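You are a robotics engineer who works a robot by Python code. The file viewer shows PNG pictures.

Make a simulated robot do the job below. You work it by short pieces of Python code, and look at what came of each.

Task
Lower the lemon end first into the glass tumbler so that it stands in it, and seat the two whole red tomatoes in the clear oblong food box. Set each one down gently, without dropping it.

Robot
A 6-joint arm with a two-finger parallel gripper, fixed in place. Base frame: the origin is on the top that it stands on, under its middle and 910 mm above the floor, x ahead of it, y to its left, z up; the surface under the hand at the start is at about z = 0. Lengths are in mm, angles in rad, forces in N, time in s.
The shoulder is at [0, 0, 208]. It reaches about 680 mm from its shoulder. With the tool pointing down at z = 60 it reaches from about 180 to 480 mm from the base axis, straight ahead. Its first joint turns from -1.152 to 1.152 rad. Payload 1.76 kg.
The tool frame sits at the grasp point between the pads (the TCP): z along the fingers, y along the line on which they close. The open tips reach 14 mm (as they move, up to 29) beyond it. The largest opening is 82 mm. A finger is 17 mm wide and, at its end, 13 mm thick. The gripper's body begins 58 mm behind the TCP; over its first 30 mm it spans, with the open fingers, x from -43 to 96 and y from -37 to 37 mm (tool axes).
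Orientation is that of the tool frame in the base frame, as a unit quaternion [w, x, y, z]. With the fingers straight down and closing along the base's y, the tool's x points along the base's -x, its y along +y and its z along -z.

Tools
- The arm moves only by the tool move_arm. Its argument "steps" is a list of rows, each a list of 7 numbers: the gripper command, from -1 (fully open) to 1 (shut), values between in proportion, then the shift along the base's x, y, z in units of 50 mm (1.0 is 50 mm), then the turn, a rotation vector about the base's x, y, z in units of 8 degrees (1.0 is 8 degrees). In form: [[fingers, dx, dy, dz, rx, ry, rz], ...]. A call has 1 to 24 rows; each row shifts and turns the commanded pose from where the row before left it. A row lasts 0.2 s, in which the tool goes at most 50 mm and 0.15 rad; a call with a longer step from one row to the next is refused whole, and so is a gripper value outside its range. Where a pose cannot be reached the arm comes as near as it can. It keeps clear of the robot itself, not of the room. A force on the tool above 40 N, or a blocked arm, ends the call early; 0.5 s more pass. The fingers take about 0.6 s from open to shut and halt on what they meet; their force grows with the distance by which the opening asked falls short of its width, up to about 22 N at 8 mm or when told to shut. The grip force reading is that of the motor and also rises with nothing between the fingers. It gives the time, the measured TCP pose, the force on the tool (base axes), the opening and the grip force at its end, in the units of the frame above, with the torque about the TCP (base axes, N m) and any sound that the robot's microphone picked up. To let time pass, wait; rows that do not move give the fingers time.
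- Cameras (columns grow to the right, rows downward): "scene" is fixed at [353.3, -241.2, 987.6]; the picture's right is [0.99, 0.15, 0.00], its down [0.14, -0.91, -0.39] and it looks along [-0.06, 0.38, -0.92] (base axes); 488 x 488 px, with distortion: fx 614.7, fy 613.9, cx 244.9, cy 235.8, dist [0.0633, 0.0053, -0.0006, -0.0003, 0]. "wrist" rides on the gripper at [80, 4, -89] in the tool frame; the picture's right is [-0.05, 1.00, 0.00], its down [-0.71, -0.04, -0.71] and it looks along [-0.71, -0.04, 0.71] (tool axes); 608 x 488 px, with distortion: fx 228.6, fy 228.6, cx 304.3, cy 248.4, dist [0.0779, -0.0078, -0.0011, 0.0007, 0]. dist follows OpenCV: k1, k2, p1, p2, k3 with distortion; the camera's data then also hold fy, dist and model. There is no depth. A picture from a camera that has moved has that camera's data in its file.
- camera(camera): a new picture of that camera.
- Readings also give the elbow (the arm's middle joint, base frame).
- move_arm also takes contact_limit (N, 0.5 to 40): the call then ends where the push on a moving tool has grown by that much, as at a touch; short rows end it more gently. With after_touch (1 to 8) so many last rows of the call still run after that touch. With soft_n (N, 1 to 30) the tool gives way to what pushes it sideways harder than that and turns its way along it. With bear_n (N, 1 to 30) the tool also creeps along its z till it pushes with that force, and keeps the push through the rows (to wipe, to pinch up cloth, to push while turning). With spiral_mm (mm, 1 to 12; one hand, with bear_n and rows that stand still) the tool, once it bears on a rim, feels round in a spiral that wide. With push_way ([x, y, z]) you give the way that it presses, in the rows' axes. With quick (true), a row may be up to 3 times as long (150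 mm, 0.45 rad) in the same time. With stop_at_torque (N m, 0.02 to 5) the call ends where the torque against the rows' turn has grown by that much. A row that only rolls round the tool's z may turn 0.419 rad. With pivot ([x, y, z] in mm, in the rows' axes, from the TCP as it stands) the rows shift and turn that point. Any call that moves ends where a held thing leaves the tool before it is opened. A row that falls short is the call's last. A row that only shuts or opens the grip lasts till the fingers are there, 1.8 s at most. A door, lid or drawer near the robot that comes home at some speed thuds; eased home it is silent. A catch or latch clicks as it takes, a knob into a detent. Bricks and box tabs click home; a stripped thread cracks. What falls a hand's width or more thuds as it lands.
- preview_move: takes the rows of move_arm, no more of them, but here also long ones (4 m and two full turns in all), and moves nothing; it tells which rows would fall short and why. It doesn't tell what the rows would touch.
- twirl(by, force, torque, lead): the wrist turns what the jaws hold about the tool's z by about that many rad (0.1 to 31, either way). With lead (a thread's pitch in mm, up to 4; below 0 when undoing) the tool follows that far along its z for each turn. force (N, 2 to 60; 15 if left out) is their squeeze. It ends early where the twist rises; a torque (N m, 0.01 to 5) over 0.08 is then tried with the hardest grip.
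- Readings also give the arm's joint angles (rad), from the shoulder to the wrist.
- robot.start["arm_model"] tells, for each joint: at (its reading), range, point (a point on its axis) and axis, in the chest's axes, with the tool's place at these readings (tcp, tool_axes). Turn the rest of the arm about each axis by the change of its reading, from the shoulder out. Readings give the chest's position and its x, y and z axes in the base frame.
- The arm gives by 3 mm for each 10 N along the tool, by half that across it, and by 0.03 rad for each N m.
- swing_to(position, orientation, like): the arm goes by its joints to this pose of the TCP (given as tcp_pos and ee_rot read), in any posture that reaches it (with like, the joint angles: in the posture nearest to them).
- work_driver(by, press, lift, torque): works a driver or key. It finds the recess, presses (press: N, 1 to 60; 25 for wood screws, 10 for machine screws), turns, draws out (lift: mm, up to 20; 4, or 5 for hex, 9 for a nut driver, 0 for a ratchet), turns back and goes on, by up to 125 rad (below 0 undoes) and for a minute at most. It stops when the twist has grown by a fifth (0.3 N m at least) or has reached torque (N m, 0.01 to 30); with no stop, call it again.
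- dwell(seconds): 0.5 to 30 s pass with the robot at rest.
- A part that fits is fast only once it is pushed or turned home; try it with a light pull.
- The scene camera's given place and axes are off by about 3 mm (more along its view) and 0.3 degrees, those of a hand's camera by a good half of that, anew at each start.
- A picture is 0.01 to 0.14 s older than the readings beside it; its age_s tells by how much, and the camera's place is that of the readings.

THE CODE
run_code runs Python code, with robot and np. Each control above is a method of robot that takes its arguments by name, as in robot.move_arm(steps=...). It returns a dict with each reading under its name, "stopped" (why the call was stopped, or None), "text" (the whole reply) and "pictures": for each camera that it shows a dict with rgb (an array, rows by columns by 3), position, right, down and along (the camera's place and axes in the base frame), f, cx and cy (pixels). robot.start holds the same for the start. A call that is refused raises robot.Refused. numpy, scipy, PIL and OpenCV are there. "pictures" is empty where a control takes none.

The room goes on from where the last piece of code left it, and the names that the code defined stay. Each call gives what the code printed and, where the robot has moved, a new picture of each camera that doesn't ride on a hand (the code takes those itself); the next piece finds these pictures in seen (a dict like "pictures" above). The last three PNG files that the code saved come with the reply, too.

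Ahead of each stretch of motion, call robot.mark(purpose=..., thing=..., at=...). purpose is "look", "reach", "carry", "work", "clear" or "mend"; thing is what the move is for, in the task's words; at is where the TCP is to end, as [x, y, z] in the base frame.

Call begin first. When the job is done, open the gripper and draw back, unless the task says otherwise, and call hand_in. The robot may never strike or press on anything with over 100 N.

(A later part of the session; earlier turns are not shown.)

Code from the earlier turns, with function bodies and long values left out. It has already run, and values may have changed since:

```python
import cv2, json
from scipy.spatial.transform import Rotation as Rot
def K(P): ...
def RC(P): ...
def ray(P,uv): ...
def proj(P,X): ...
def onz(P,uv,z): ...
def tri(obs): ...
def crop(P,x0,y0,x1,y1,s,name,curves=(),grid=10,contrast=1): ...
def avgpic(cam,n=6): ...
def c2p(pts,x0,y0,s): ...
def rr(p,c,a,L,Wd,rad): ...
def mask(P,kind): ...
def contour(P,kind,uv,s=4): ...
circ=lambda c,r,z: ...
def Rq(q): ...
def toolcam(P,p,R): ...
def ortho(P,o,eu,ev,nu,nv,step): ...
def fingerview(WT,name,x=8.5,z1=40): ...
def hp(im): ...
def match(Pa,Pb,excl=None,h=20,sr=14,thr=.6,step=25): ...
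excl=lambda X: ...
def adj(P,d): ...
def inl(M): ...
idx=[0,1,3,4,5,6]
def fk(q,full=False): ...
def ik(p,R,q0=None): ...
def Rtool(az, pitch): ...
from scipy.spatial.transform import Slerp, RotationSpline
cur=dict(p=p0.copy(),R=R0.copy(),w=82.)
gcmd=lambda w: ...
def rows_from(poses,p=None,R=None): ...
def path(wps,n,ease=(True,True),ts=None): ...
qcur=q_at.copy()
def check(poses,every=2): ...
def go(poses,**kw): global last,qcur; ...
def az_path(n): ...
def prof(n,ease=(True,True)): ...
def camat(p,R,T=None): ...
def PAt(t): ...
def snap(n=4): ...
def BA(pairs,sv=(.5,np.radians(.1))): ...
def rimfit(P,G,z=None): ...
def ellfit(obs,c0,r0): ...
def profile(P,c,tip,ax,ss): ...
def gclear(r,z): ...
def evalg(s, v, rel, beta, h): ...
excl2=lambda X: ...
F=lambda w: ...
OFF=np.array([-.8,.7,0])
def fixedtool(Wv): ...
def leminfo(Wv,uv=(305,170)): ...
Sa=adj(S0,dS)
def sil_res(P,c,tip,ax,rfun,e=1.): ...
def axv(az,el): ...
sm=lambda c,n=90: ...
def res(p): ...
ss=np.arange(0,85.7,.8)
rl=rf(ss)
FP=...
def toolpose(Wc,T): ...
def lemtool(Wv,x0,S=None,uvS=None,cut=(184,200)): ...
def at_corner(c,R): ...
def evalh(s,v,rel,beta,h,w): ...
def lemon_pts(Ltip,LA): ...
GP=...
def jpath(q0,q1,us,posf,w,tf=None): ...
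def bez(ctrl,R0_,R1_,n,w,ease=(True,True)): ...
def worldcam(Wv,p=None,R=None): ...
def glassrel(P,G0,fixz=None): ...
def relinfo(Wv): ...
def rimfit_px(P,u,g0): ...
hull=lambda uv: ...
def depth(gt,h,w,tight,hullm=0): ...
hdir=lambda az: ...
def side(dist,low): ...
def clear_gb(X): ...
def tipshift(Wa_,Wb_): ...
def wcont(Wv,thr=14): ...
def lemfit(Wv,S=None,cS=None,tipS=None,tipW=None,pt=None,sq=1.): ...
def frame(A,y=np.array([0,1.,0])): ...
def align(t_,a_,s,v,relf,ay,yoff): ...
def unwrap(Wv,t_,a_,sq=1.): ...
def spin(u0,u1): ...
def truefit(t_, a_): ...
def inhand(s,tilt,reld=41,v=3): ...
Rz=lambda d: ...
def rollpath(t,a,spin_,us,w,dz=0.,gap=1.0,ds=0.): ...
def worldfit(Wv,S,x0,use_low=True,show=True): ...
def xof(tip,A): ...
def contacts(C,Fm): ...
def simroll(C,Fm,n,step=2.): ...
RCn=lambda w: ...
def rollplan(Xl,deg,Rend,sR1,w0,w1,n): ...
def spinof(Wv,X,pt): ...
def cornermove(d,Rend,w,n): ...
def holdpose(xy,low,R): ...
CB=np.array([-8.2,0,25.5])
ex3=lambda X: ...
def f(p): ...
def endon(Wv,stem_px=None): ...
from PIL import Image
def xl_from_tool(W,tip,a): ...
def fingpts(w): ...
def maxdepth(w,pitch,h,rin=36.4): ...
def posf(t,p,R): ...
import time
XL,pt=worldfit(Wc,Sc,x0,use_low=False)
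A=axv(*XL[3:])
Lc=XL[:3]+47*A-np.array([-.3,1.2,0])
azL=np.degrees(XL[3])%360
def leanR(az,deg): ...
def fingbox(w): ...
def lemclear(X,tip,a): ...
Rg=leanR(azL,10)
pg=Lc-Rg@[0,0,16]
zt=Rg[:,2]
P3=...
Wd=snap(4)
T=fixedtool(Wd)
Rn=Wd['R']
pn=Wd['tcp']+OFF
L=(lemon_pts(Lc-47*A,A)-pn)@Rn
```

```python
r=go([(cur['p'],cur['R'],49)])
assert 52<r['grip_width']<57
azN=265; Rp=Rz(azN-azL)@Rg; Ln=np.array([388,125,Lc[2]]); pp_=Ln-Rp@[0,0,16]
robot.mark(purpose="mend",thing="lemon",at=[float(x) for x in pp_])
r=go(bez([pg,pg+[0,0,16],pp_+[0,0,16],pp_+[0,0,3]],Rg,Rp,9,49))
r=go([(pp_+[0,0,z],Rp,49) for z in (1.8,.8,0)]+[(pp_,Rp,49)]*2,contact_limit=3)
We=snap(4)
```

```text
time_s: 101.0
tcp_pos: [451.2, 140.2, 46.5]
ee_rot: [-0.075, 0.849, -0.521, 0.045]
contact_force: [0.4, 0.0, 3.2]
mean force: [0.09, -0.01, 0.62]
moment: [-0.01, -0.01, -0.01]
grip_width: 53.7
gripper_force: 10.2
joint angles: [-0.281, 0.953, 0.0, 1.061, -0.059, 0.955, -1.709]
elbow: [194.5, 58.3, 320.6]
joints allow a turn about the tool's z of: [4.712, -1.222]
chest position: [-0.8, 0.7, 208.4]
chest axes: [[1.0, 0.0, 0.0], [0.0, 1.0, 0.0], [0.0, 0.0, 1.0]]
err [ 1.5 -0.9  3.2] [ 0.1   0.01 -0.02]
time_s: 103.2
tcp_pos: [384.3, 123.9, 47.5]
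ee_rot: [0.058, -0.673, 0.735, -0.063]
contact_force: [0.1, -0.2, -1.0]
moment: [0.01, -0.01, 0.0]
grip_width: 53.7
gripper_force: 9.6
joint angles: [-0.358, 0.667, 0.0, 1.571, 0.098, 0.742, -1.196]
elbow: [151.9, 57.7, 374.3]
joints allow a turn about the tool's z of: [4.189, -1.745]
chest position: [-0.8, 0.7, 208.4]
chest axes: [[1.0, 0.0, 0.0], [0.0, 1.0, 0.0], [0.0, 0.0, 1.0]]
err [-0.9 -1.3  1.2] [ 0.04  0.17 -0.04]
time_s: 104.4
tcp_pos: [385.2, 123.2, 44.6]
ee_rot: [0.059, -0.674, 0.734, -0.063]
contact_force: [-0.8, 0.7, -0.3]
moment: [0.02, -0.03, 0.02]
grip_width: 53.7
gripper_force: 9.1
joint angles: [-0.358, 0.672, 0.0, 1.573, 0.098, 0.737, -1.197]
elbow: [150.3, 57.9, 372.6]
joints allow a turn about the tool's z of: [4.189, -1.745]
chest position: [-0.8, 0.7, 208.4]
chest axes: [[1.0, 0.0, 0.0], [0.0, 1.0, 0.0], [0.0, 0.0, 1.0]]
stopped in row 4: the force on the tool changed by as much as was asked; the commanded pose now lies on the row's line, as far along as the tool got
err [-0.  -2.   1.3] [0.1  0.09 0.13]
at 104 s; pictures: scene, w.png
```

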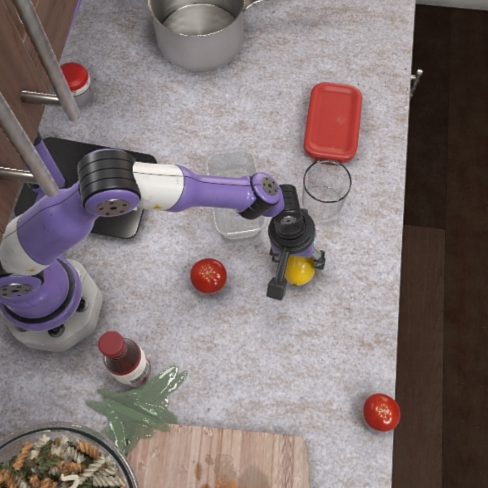

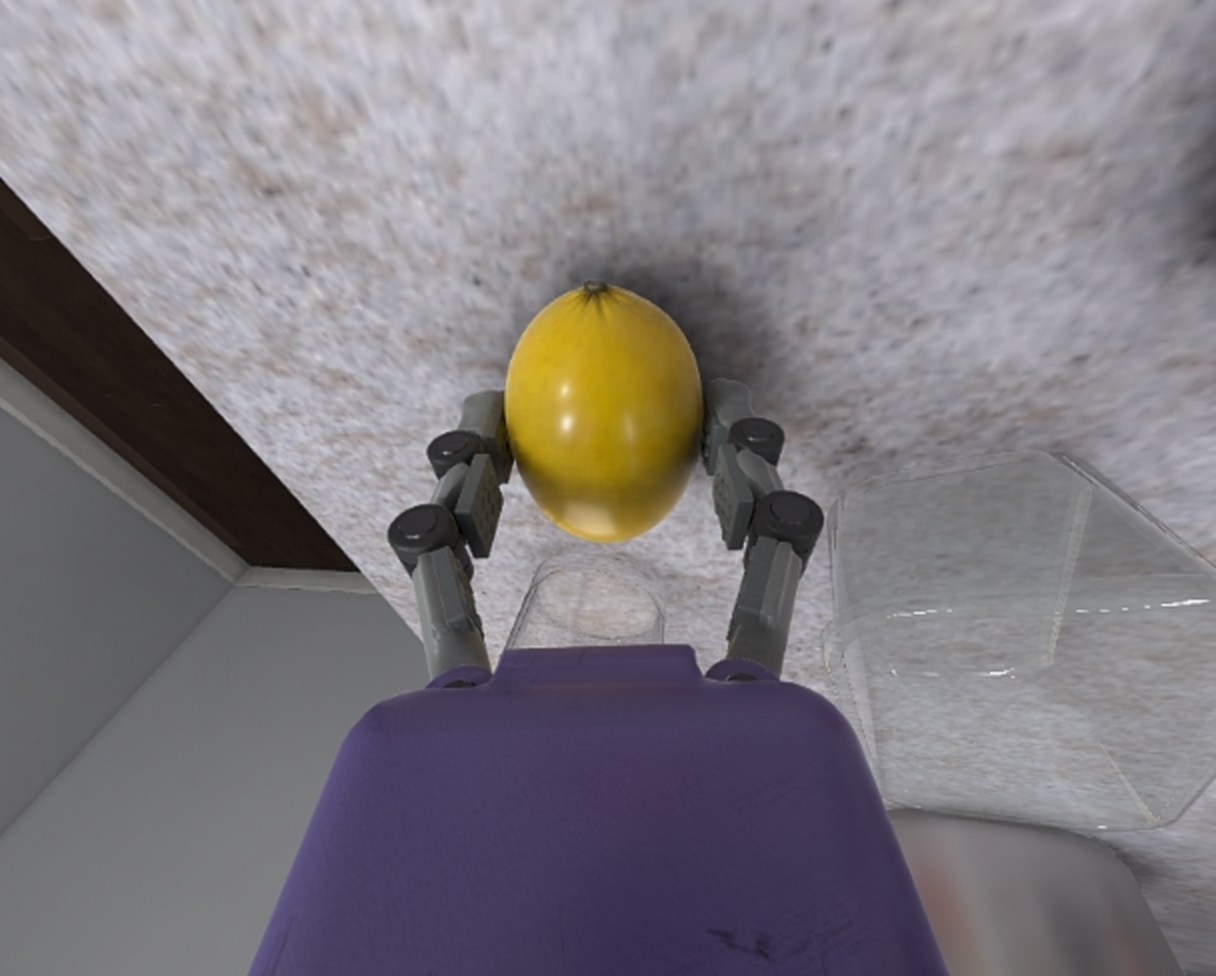

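```python
def go(poses,**kw):
    global qcur,last
    import re
    prev=[(cur['p'].copy(),cur['R'].copy(),cur['w'])]+list(poses)
    r=robot.move_arm(steps=rows_from(poses),**kw); last=r
    cur['w']=poses[-1][2]
    if r['stopped']:
        pm=np.array(r['tcp_pos']); m=re.search(r'stopped in row (\d+)',r['text'])
        if m and "row's line" in r['text']:
            k=int(m.group(1))
            while k>1 and np.linalg.norm(prev[k][0]-prev[k-1][0])<1e-6: k-=1
            a,b=np.array(prev[k-1][0]),np.array(prev[k][0]); d=(b-a)/(np.linalg.norm(b-a)+1e-9); cur['p']=a+d*((pm-a)@d); cur['R']=np.array(prev[k][1])
        else: cur['p']=pm; cur['R']=Rq(r['ee_rot'])
    else: cur['p'],cur['R']=np.array(poses[-1][0]),np.array(poses[-1][1])
    qcur=np.array(r['joint angles'])[idx]
    print('\n'.join(l for l in r['text'].split('\n') if not l.startswith(('chest','joints allow','ee_rot','elbow')))); print('err',np.round(np.array(r['tcp_pos'])-cur['p'],1),np.round(np.degrees(Rot.from_matrix(Rq(r['ee_rot'])@cur['R'].T).as_rotvec()),2))
    return r
cur['p']=np.r_[pp_[:2],44.3]; cur['R']=Rp
r=go([(cur['p'],cur['R'],66)]); time.sleep(1)
Wf=snap(4); Sf=dict(Sa,rgb=avgpic('scene')['rgb'])
x0=np.r_[Ln-47*hdir(azN),np.radians(azN),0]
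XL,pt=worldfit(Wf,Sf,x0,use_low=True); print(np.degrees(XL[3:]),pt-cur['p'])
```

```text
time_s: 105.2
tcp_pos: [385.2, 123.2, 44.6]
contact_force: [-1.1, -0.2, -0.5]
mean force: [-0.1, 0.04, -0.23]
moment: [-0.01, 0.01, 0.01]
grip_width: 65.9
gripper_force: 0.1
joint angles: [-0.358, 0.672, 0.0, 1.573, 0.098, 0.737, -1.197]
err [-0.  -2.   0.3] [0.1  0.09 0.13]
world tip [393.9 172.3  24.8] axis [-0.098 -0.995  0.031] lean 91.8 centre [389.3 125.6  26.2] 120 33 0.51
in tool: tip [-48.7  -0.8  21.7] axis [ 0.999  0.007 -0.035] centre [-1.7 -0.4 20.1] s,v 56.7 -5.6 rel 92.0
[264.37133179   1.78167359] [ 0.08375457 -1.07985837  1.62972308]
at 105 s; pictures: scene, w.png, b.png
```

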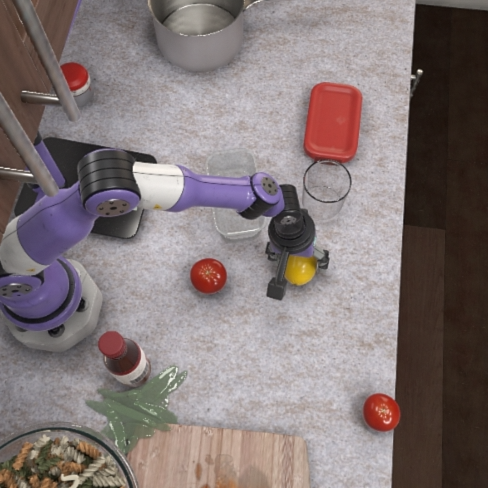

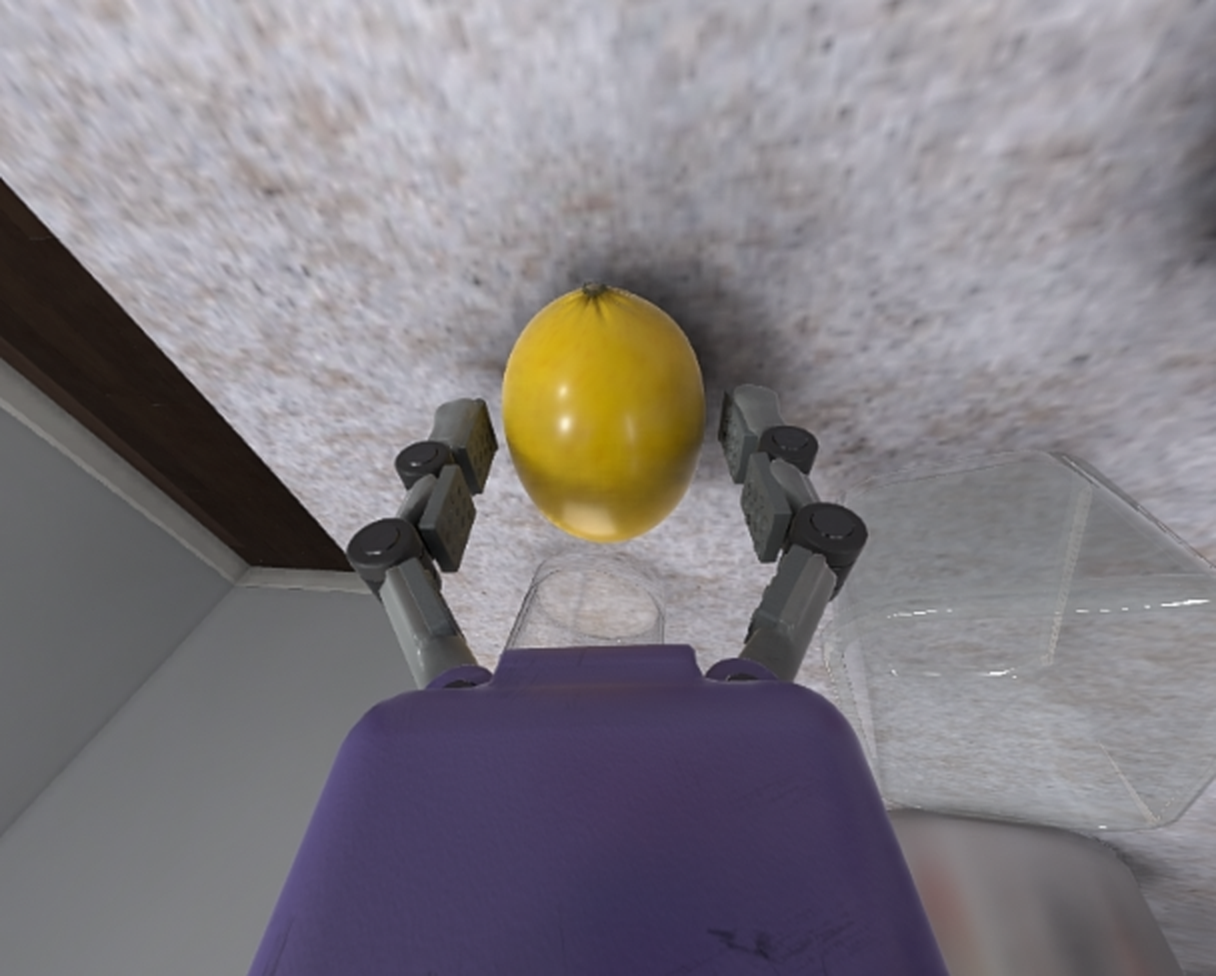

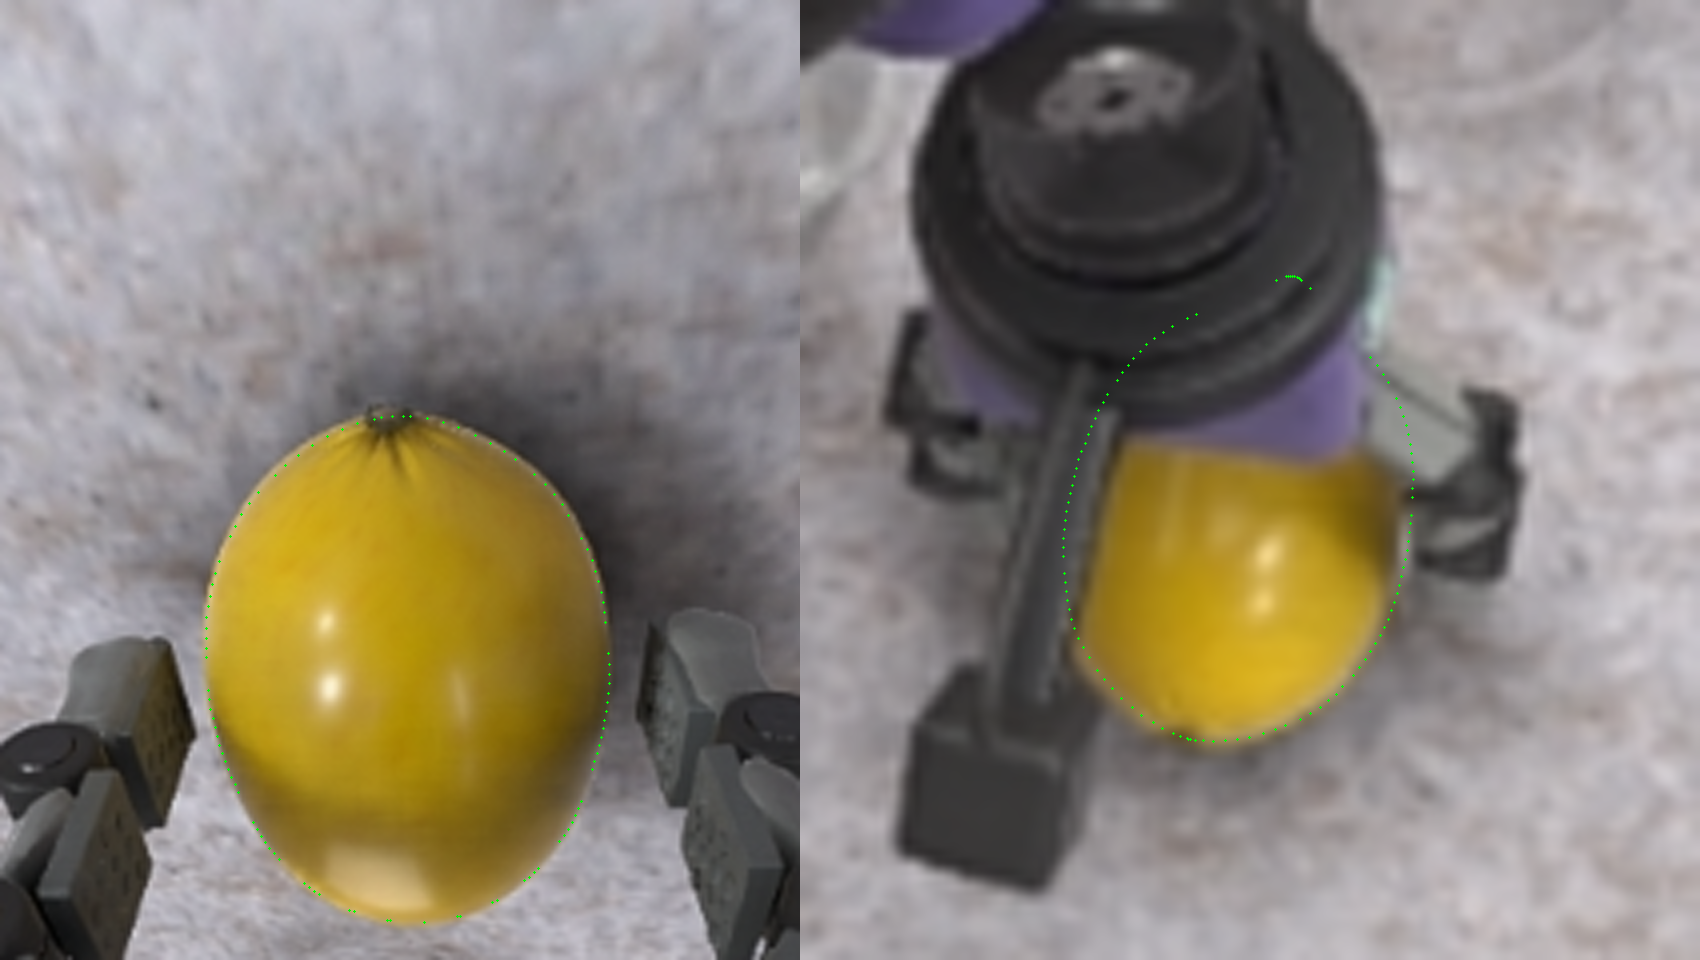

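```python
A=axv(XL[3],np.radians(1.2)); Lc=np.array([389.1,125.3,27.0]); tipW=Lc-47*A
CB=np.array([-8.2,0,25.2])
Re=Rtool(np.degrees(XL[3]),139.5); pe=tipW+65.6*A-OFF-Re@CB+[0,0,-.8]
cc0=cur['p']+cur['R']@CB; cc1=pe+Re@CB; sl=Slerp([0,1],Rot.from_matrix([cur['R'],Re]))
P4=[]
for t in prof(11):
    R=sl(t).as_matrix(); P4.append((cc0+(cc1-cc0)*t-R@CB,R,66 if t<.8 else 56))
check(P4,3); print([round(lemclear(p+OFF+fingbox(w)@R.T,tipW,A),1) for p,R,w in P4]); print('cam z',(pe+Re@[80,4,-89])[2],'GP',(pe+GP@Re.T)[:,2].min(),(pe+Re@[96,0,-88])[2])
t=robot.preview_move(steps=rows_from(P4))['text']; print(t)
```

```text
max step 5.892259774559873 0.1099281847156604
0 [385. 124.  44.] [-0.34  0.67  1.58  0.06  0.73 -1.19] 0.0 [[153, 54, 373], [313, 111, 268], [352, 121, 236]] cam [363.  27. 121.]
3 [385. 110.  44.] [-0.13  0.66  1.64 -0.3   0.64 -1.15] 0.0 [[159, 20, 375], [323, 41, 262], [357, 61, 230]] cam [367.  -2.  94.]
6 [386.  94.  41.] [ 0.13  0.79  1.58 -0.74  0.59 -1.13] 0.0 [[179, -24, 353], [334, -44, 229], [365, -13, 201]] cam [371. -30.  53.]
9 [386.  83.  37.] [ 0.28  0.98  1.43 -1.06  0.58 -1.07] 0.0 [[197, -57, 317], [342, -99, 186], [371, -61, 167]] cam [373. -40.  19.]
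10 [386.  82.  37.] [ 0.3   1.    1.41 -1.1   0.58 -1.06] 0.0 [[199, -61, 311], [343, -105, 181], [371, -65, 163]] cam [374. -41.  16.]
[3.3, 3.4, 3.6, 3.9, 4.2, 4.7, 5.4, 1.2, 1.7, 2.2, 2.5]
cam z 33.6886899632147 GP 9.182681595340721 20.872746465284028
every row is in reach
at 105 s; pictures: scene
```

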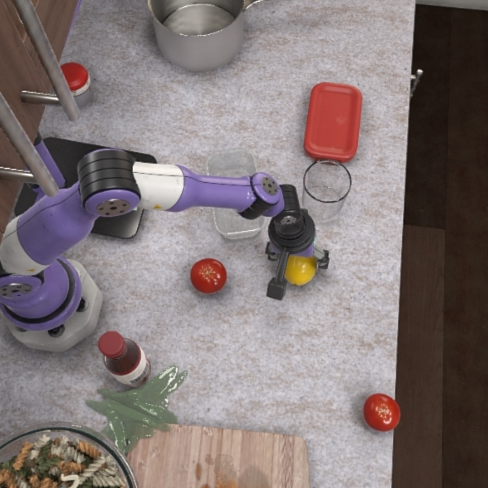

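```python
P4=[(p,R,66 if i<8 else 57) for i,(p,R,w) in enumerate(P4)]
robot.mark(purpose="reach",thing="lemon",at=[float(x) for x in pe])
r=go(P4); Wg=snap(4); endon(Wg); Sg=dict(Sa,rgb=avgpic('scene')['rgb'])
XLg,pt=worldfit(Wg,Sg,XL,use_low=True); print(np.degrees(XLg[3:]),pt-cur['p'])
Ag=axv(*XLg[3:]); cw=pt+Wg['R']@CB; print('corner',cw,'s',(cw-XLg[:3])@Ag,'off axis',cw-XLg[:3]-((cw-XLg[:3])@Ag)*Ag)
```

```text
time_s: 107.8
tcp_pos: [383.9, 80.9, 37.9]
contact_force: [-0.8, -0.2, 0.3]
moment: [-0.01, -0.05, 0.0]
grip_width: 56.7
gripper_force: 0.1
joint angles: [0.302, 1.0, 0.0, 1.41, -1.105, 0.579, -1.052]
err [-1.8 -0.8  1.2] [0.3  0.17 0.  ]
centre px [303.9 214.4] w,h [81.8 83. ] stem px [302.3 213. ] (y,v) centre, stem [[-0.0, -1.2], [0.2, -1.8]]
world tip [392.5 172.3  23.4] axis [-0.09  -0.995  0.049] lean 92.8 centre [388.3 125.5  25.7] 108 78 0.5
in tool: tip [-48.2   1.   78.7] axis [ 0.607 -0.008 -0.794] centre [-19.6   0.6  41.4] s,v 76.7 -12.3 rel 142.6
[264.85349339   2.80662227] [-1.07634682 -0.35038021  0.67655931]
corner [386.96811049 105.79663823  27.38766712] s 66.80654170009541 off axis [ 0.42544017 -0.00094933  0.75917168]
at 108 s; pictures: scene, w.png, b.png
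```

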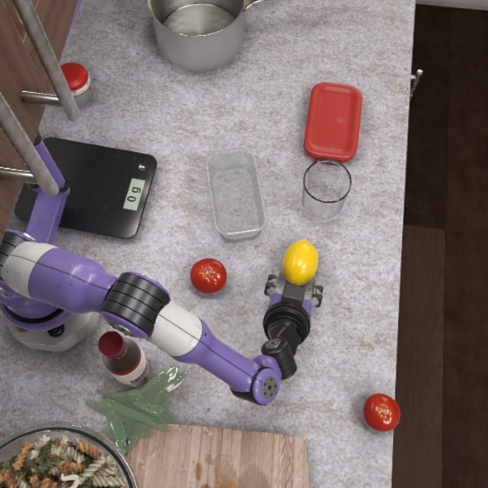

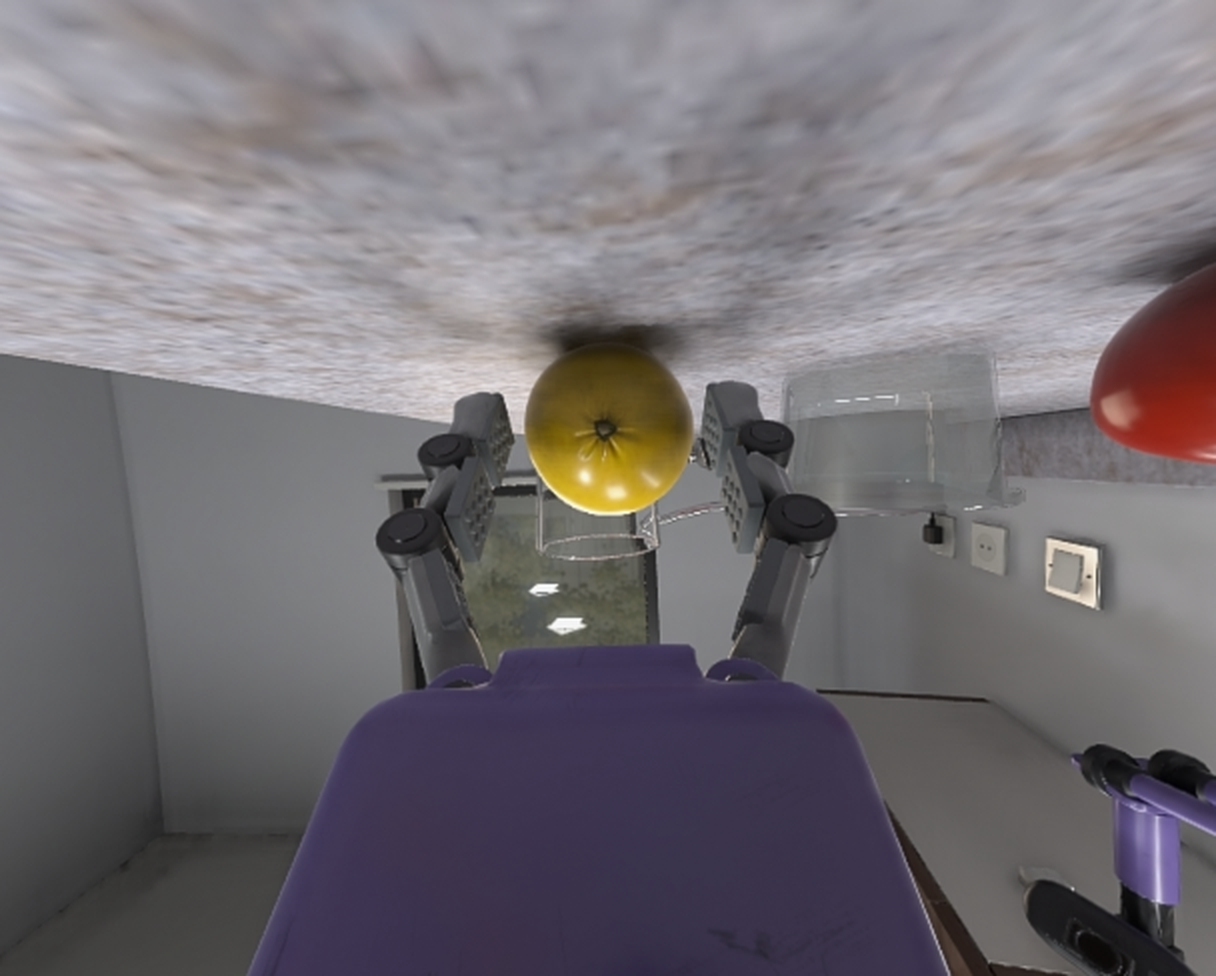

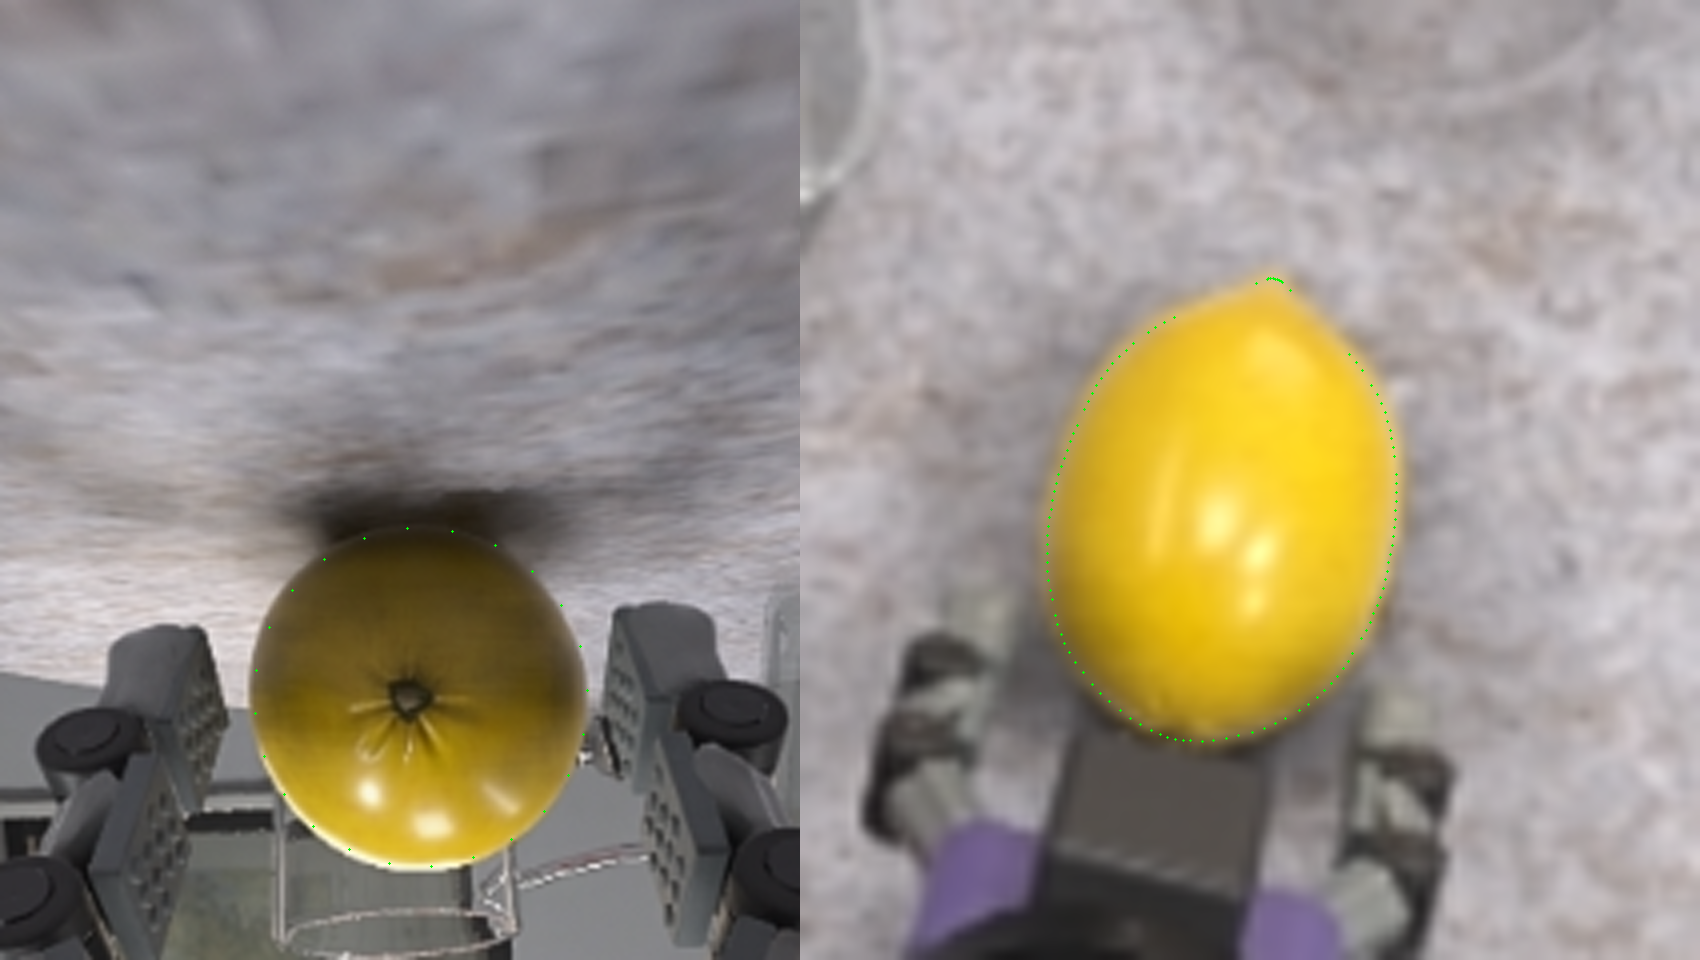

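```python
r=go([(cur['p'],cur['R'],43)]); Wh=snap(4); endon(Wh)
```

```text
time_s: 108.6
tcp_pos: [383.9, 80.6, 38.3]
contact_force: [-0.1, -1.5, 1.1]
mean force: [-0.11, -0.37, 0.58]
moment: [0.01, -0.03, -0.02]
grip_width: 44.1
gripper_force: 2.3
joint angles: [0.304, 1.0, 0.0, 1.408, -1.107, 0.579, -1.052]
err [-1.8 -1.1  1.6] [0.52 0.16 0.  ]
centre px [303.  214.6] w,h [78.2 81.2] stem px [296.7 213. ] (y,v) centre, stem [[-0.7, -1.1], [-2.8, -2.0]]
at 109 s; pictures: scene, w.png
```

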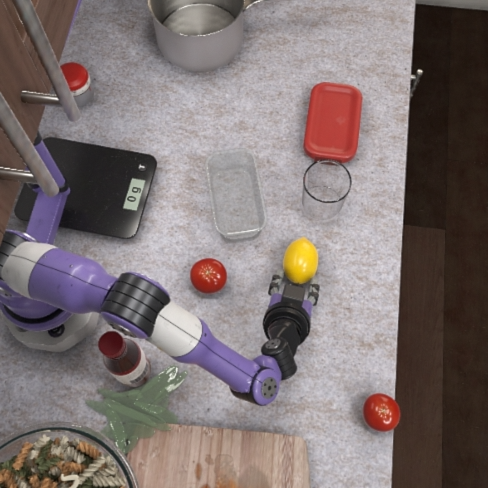

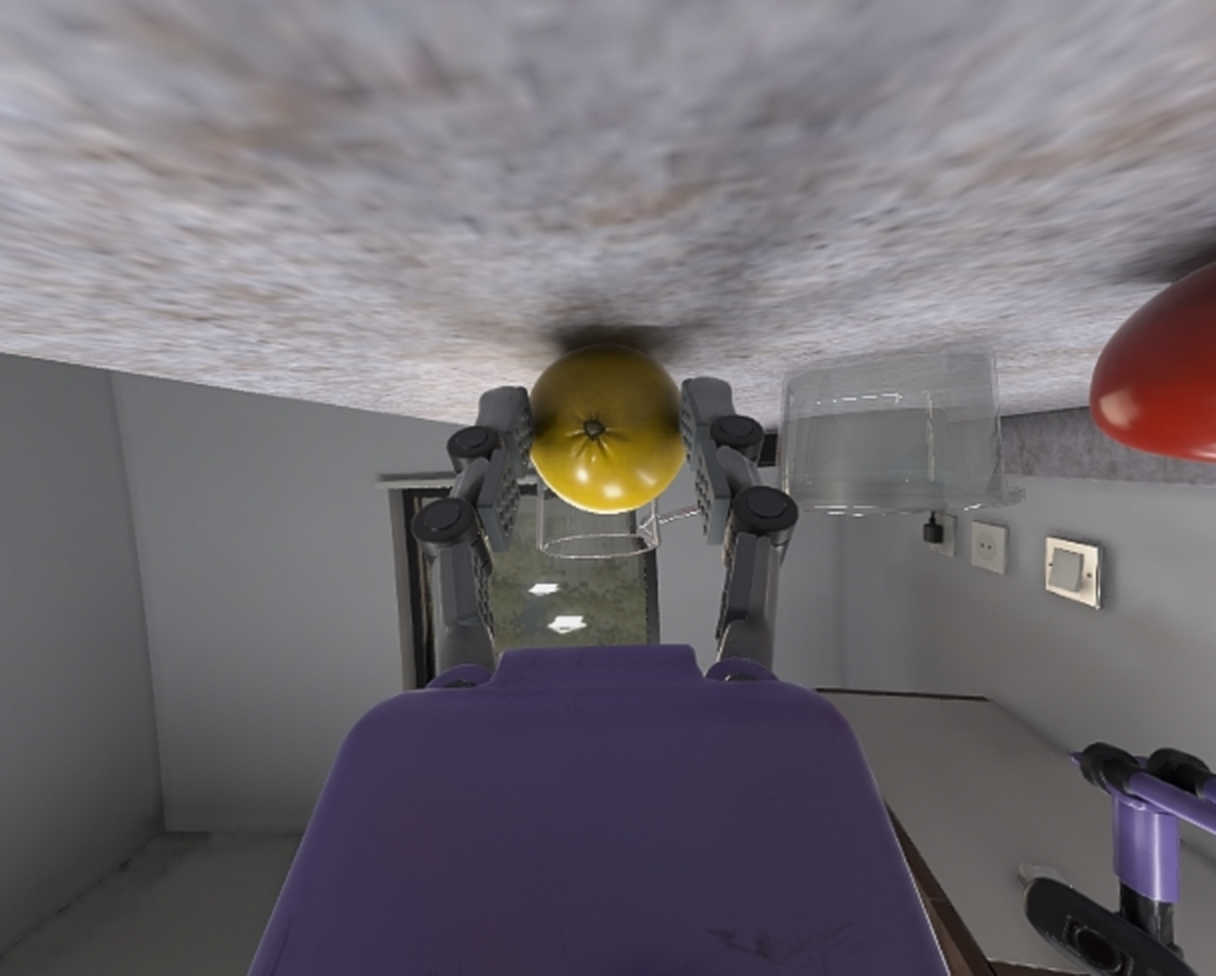

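```python
Sh=dict(Sa,rgb=avgpic('scene')['rgb'])
XLh,pt=worldfit(Wh,Sh,XLg,use_low=True); print(np.degrees(XLh[3:]),pt-cur['p'])
Ah=axv(*XLh[3:]); cw=pt+Wh['R']@CB; print('corner',cw,'s',(cw-XLh[:3])@Ah,'off axis',cw-XLh[:3]-((cw-XLh[:3])@Ah)*Ah)
for S_ in (Sg,Sh):
    c=contour(S_,'y',(300,262)); M=cv2.moments(c.astype(np.float32)); print(onz(S_,[[M['m10']/M['m00'],M['m01']/M['m00']]],27),cv2.fitEllipse(c.astype(np.float32)))
```

```text
world tip [390.  175.   23.9] axis [-0.024 -0.999  0.043] lean 92.5 centre [388.8 128.1  25.9] 91 77 0.5
in tool: tip [-49.8   3.8  80.9] axis [ 0.607 -0.073 -0.791] centre [-21.3   0.4  43.7] s,v 79.5 -12.1 rel 142.5
[268.59525589   2.46087555] [-1.05803464 -0.65313158  1.04158887]
corner [386.99004281 105.53109426  27.84483576] s 69.63409858112766 off axis [-1.26657671  0.07174228  0.94633946]
[[388.42297535 126.07190243  27.        ]] ((299.8212890625, 262.48699951171875), (34.251075744628906, 45.64101028442383), 12.232491493225098)
[[388.93884366 128.61607529  27.        ]] ((300.2972717285156, 261.12249755859375), (33.86048889160156, 45.81127166748047), 7.504654407501221)
at 109 s; pictures: b.png
```

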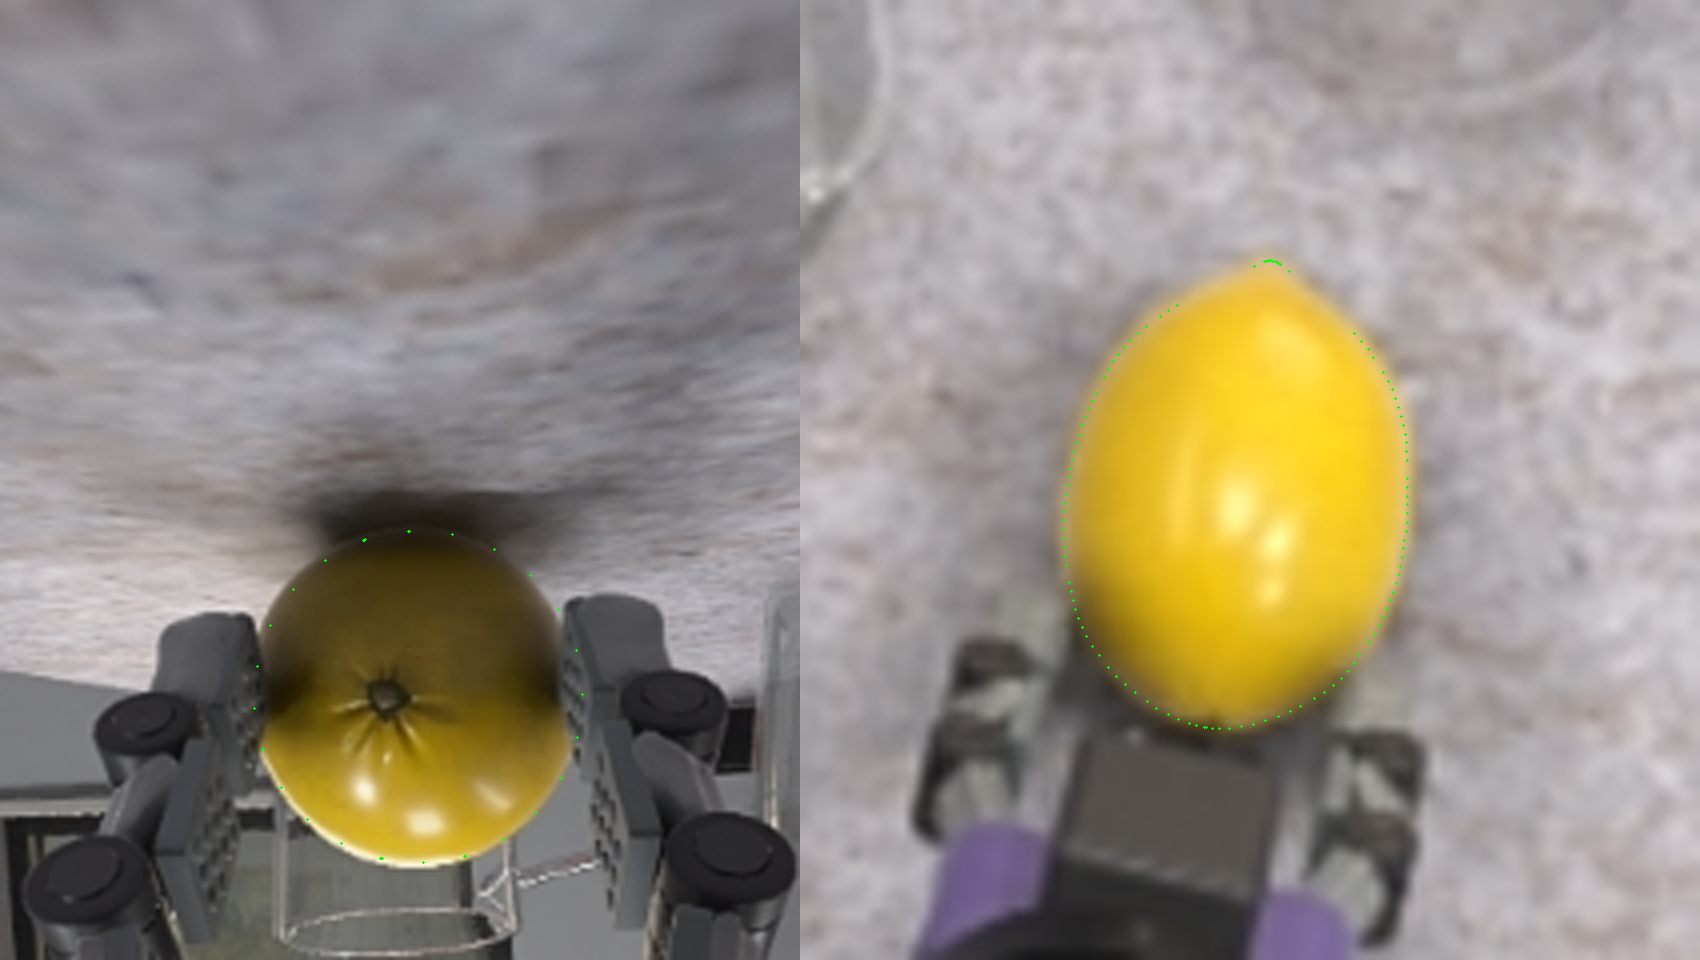

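```python
pn_=cur['p']-4.7*hdir(264.4)+[0,0,-.4]; Rk=cur['R']; p_=cur['p'].copy()
robot.mark(purpose="mend",thing="lemon",at=[float(x) for x in pn_])
r=go([(p_,Rk,54),((p_+pn_)/2,Rk,54),(pn_,Rk,54),(pn_,Rk,54)])
Wi=snap(4); endon(Wi); Si=dict(Sa,rgb=avgpic('scene')['rgb'])
XLi,pt=worldfit(Wi,Si,XLh,use_low=True); print(np.degrees(XLi[3:]),pt-cur['p'])
Ah=axv(*XLi[3:]); cw=pt+Wi['R']@CB; print('corner',cw,'s',(cw-XLi[:3])@Ah,'off axis',cw-XLi[:3]-((cw-XLi[:3])@Ah)*Ah)
```

```text
time_s: 109.9
tcp_pos: [385.6, 85.3, 37.6]
contact_force: [-0.3, 0.2, 0.9]
moment: [0.0, 0.02, 0.0]
grip_width: 53.6
gripper_force: 0.1
joint angles: [0.291, 1.004, 0.0, 1.403, -1.101, 0.572, -1.045]
err [-0.5 -1.1  1.3] [ 0.34  0.2  -0.07]
centre px [304.1 215.1] w,h [82.5 83. ] stem px [296.5 214.1] (y,v) centre, stem [[0.1, -0.7], [-3.0, -1.4]]
world tip [388.8 175.1  24.7] axis [ 0.009 -0.999  0.041] lean 92.4 centre [389.2 128.1  26.7] 86 78 0.41
in tool: tip [-47.4   6.7  76.6] axis [ 0.609 -0.108 -0.786] centre [-18.7   1.6  39.6] s,v 74.8 -12.5 rel 142.2
[270.52772713   2.3665235 ] [ 0.48618864 -0.59342588  1.58570745]
corner [389.01646384 110.23417251  27.9106453 ] s 64.91993193777583 off axis [-0.3744259   0.01766896  0.51096796]
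at 110 s; pictures: scene, w.png, b.png
```

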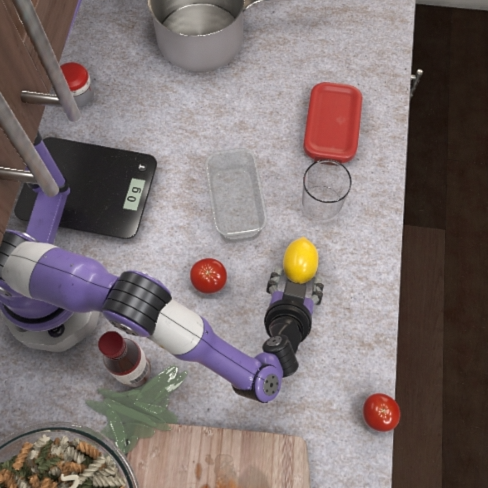

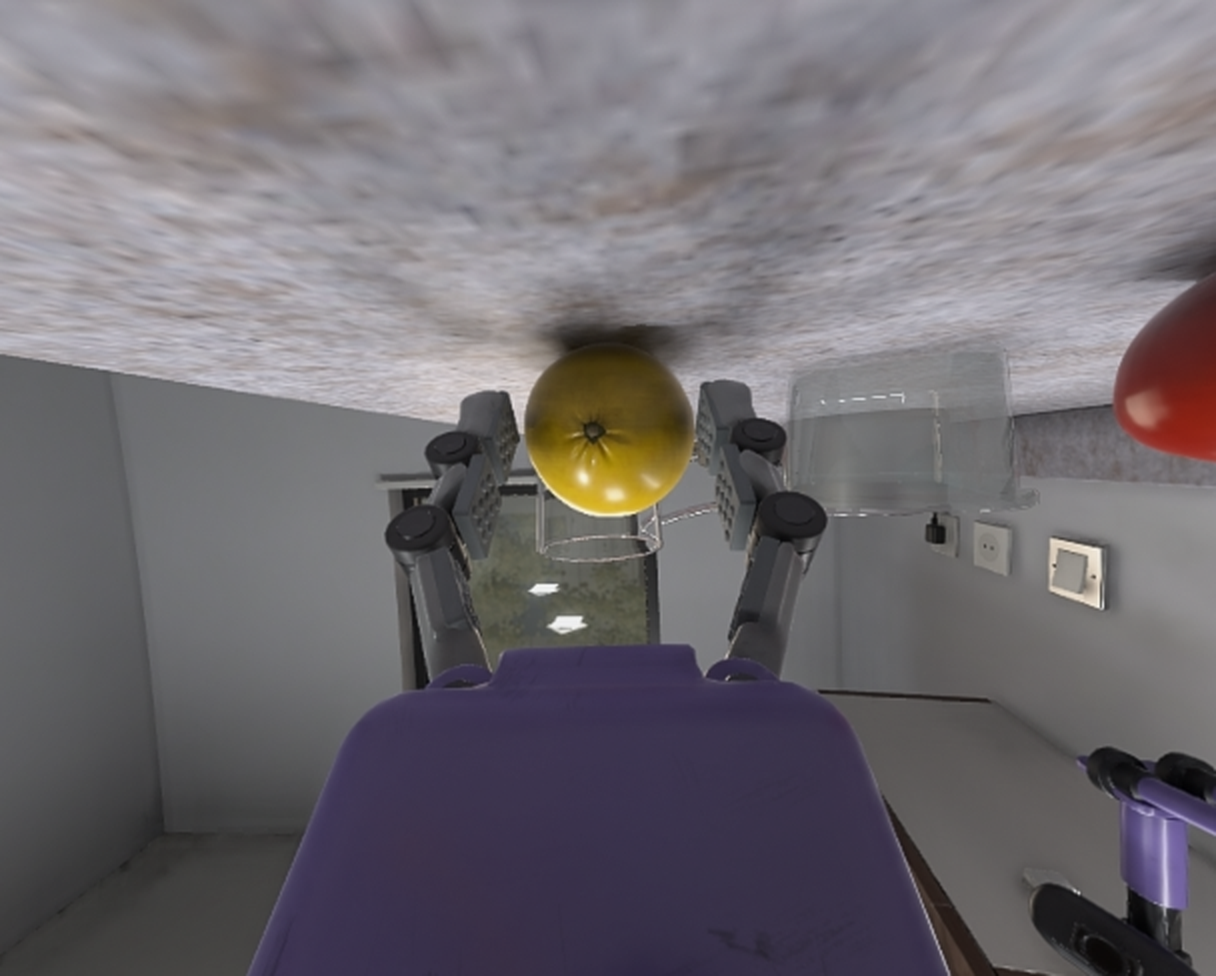

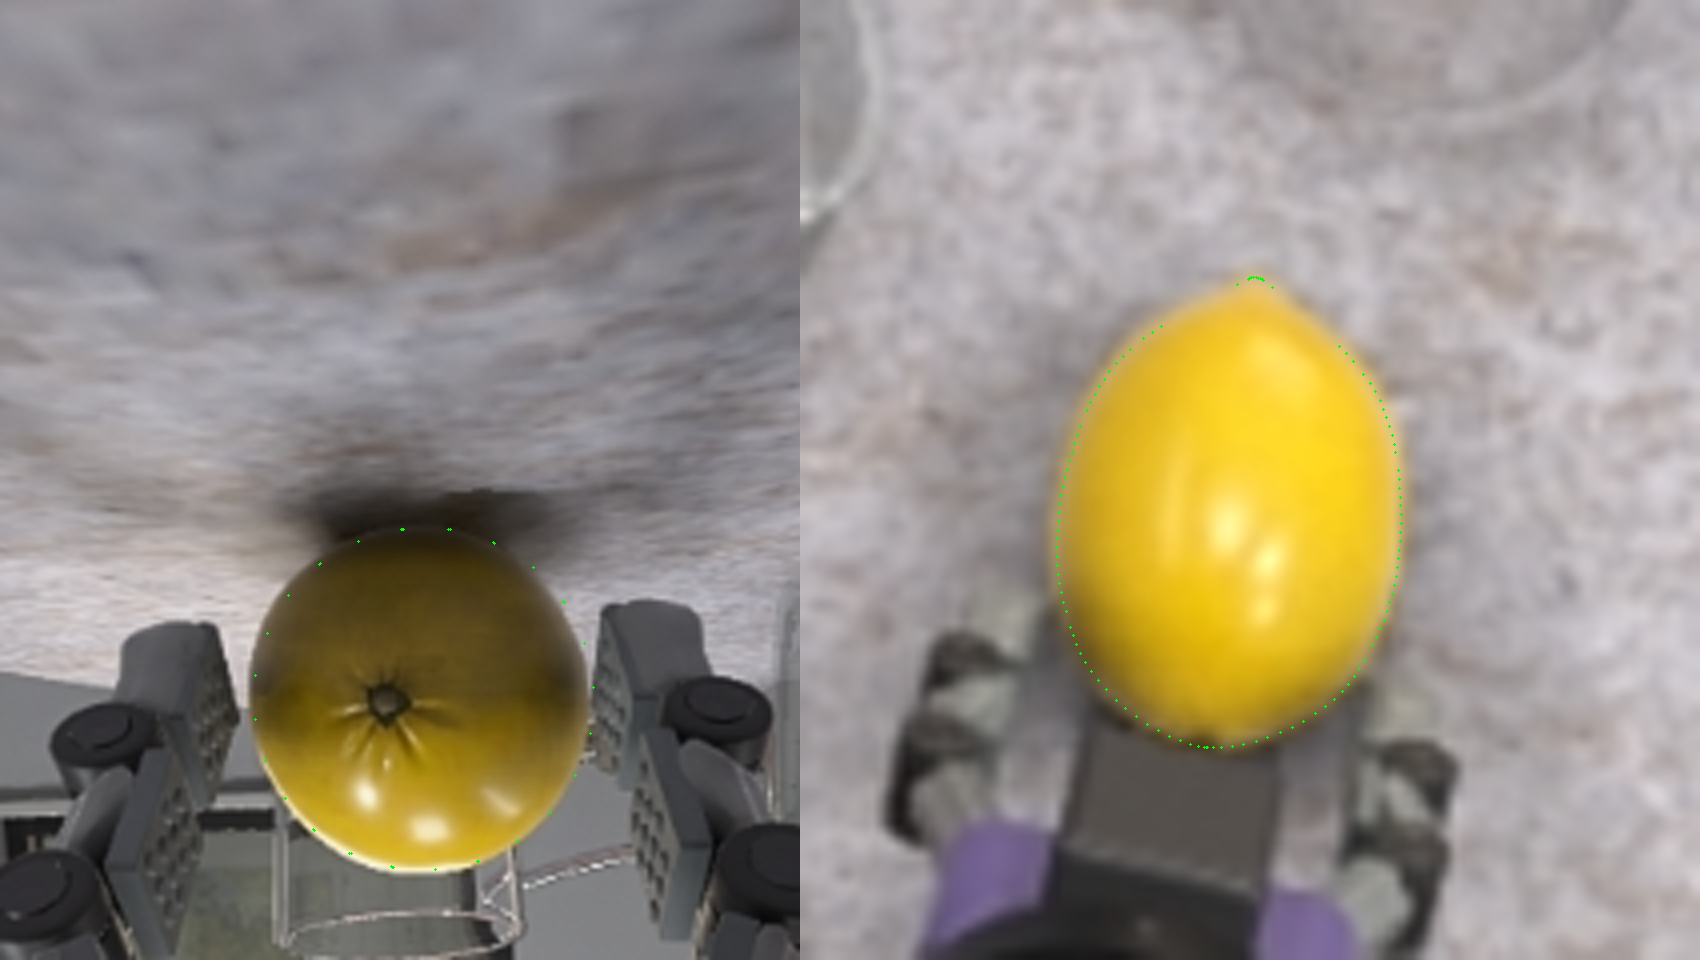

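```python
def cen(S_,uv=(300,262)):
    c=contour(S_,'y',uv); M=cv2.moments(c.astype(np.float32)); print('scene centre',np.round(onz(S_,[[M['m10']/M['m00'],M['m01']/M['m00']]],27)[0],1),'angle',round(cv2.fitEllipse(c.astype(np.float32))[2],1))
cen(Si)
r=go([(cur['p'],cur['R'],w) for w in (50.5,47.2,44)]); Wj=snap(4); endon(Wj); cen(dict(Sa,rgb=avgpic('scene')['rgb']))
```

```text
scene centre [389.2 129.   27. ] angle 5.8
time_s: 111.1
tcp_pos: [385.6, 84.9, 37.8]
contact_force: [-0.1, -1.3, 0.8]
mean force: [0.04, -0.35, 0.26]
moment: [0.0, 0.0, -0.03]
grip_width: 44.9
gripper_force: 2.8
joint angles: [0.293, 1.004, 0.0, 1.403, -1.103, 0.572, -1.044]
err [-0.5 -1.5  1.5] [0.45 0.24 0.03]
centre px [303.5 215.3] w,h [78.2 81.5] stem px [290.5 214.2] (y,v) centre, stem [[-0.4, -0.6], [-6.3, -1.4]]
scene centre [389.2 131.1  27. ] angle 1.3
at 111 s; pictures: scene, w.png
```

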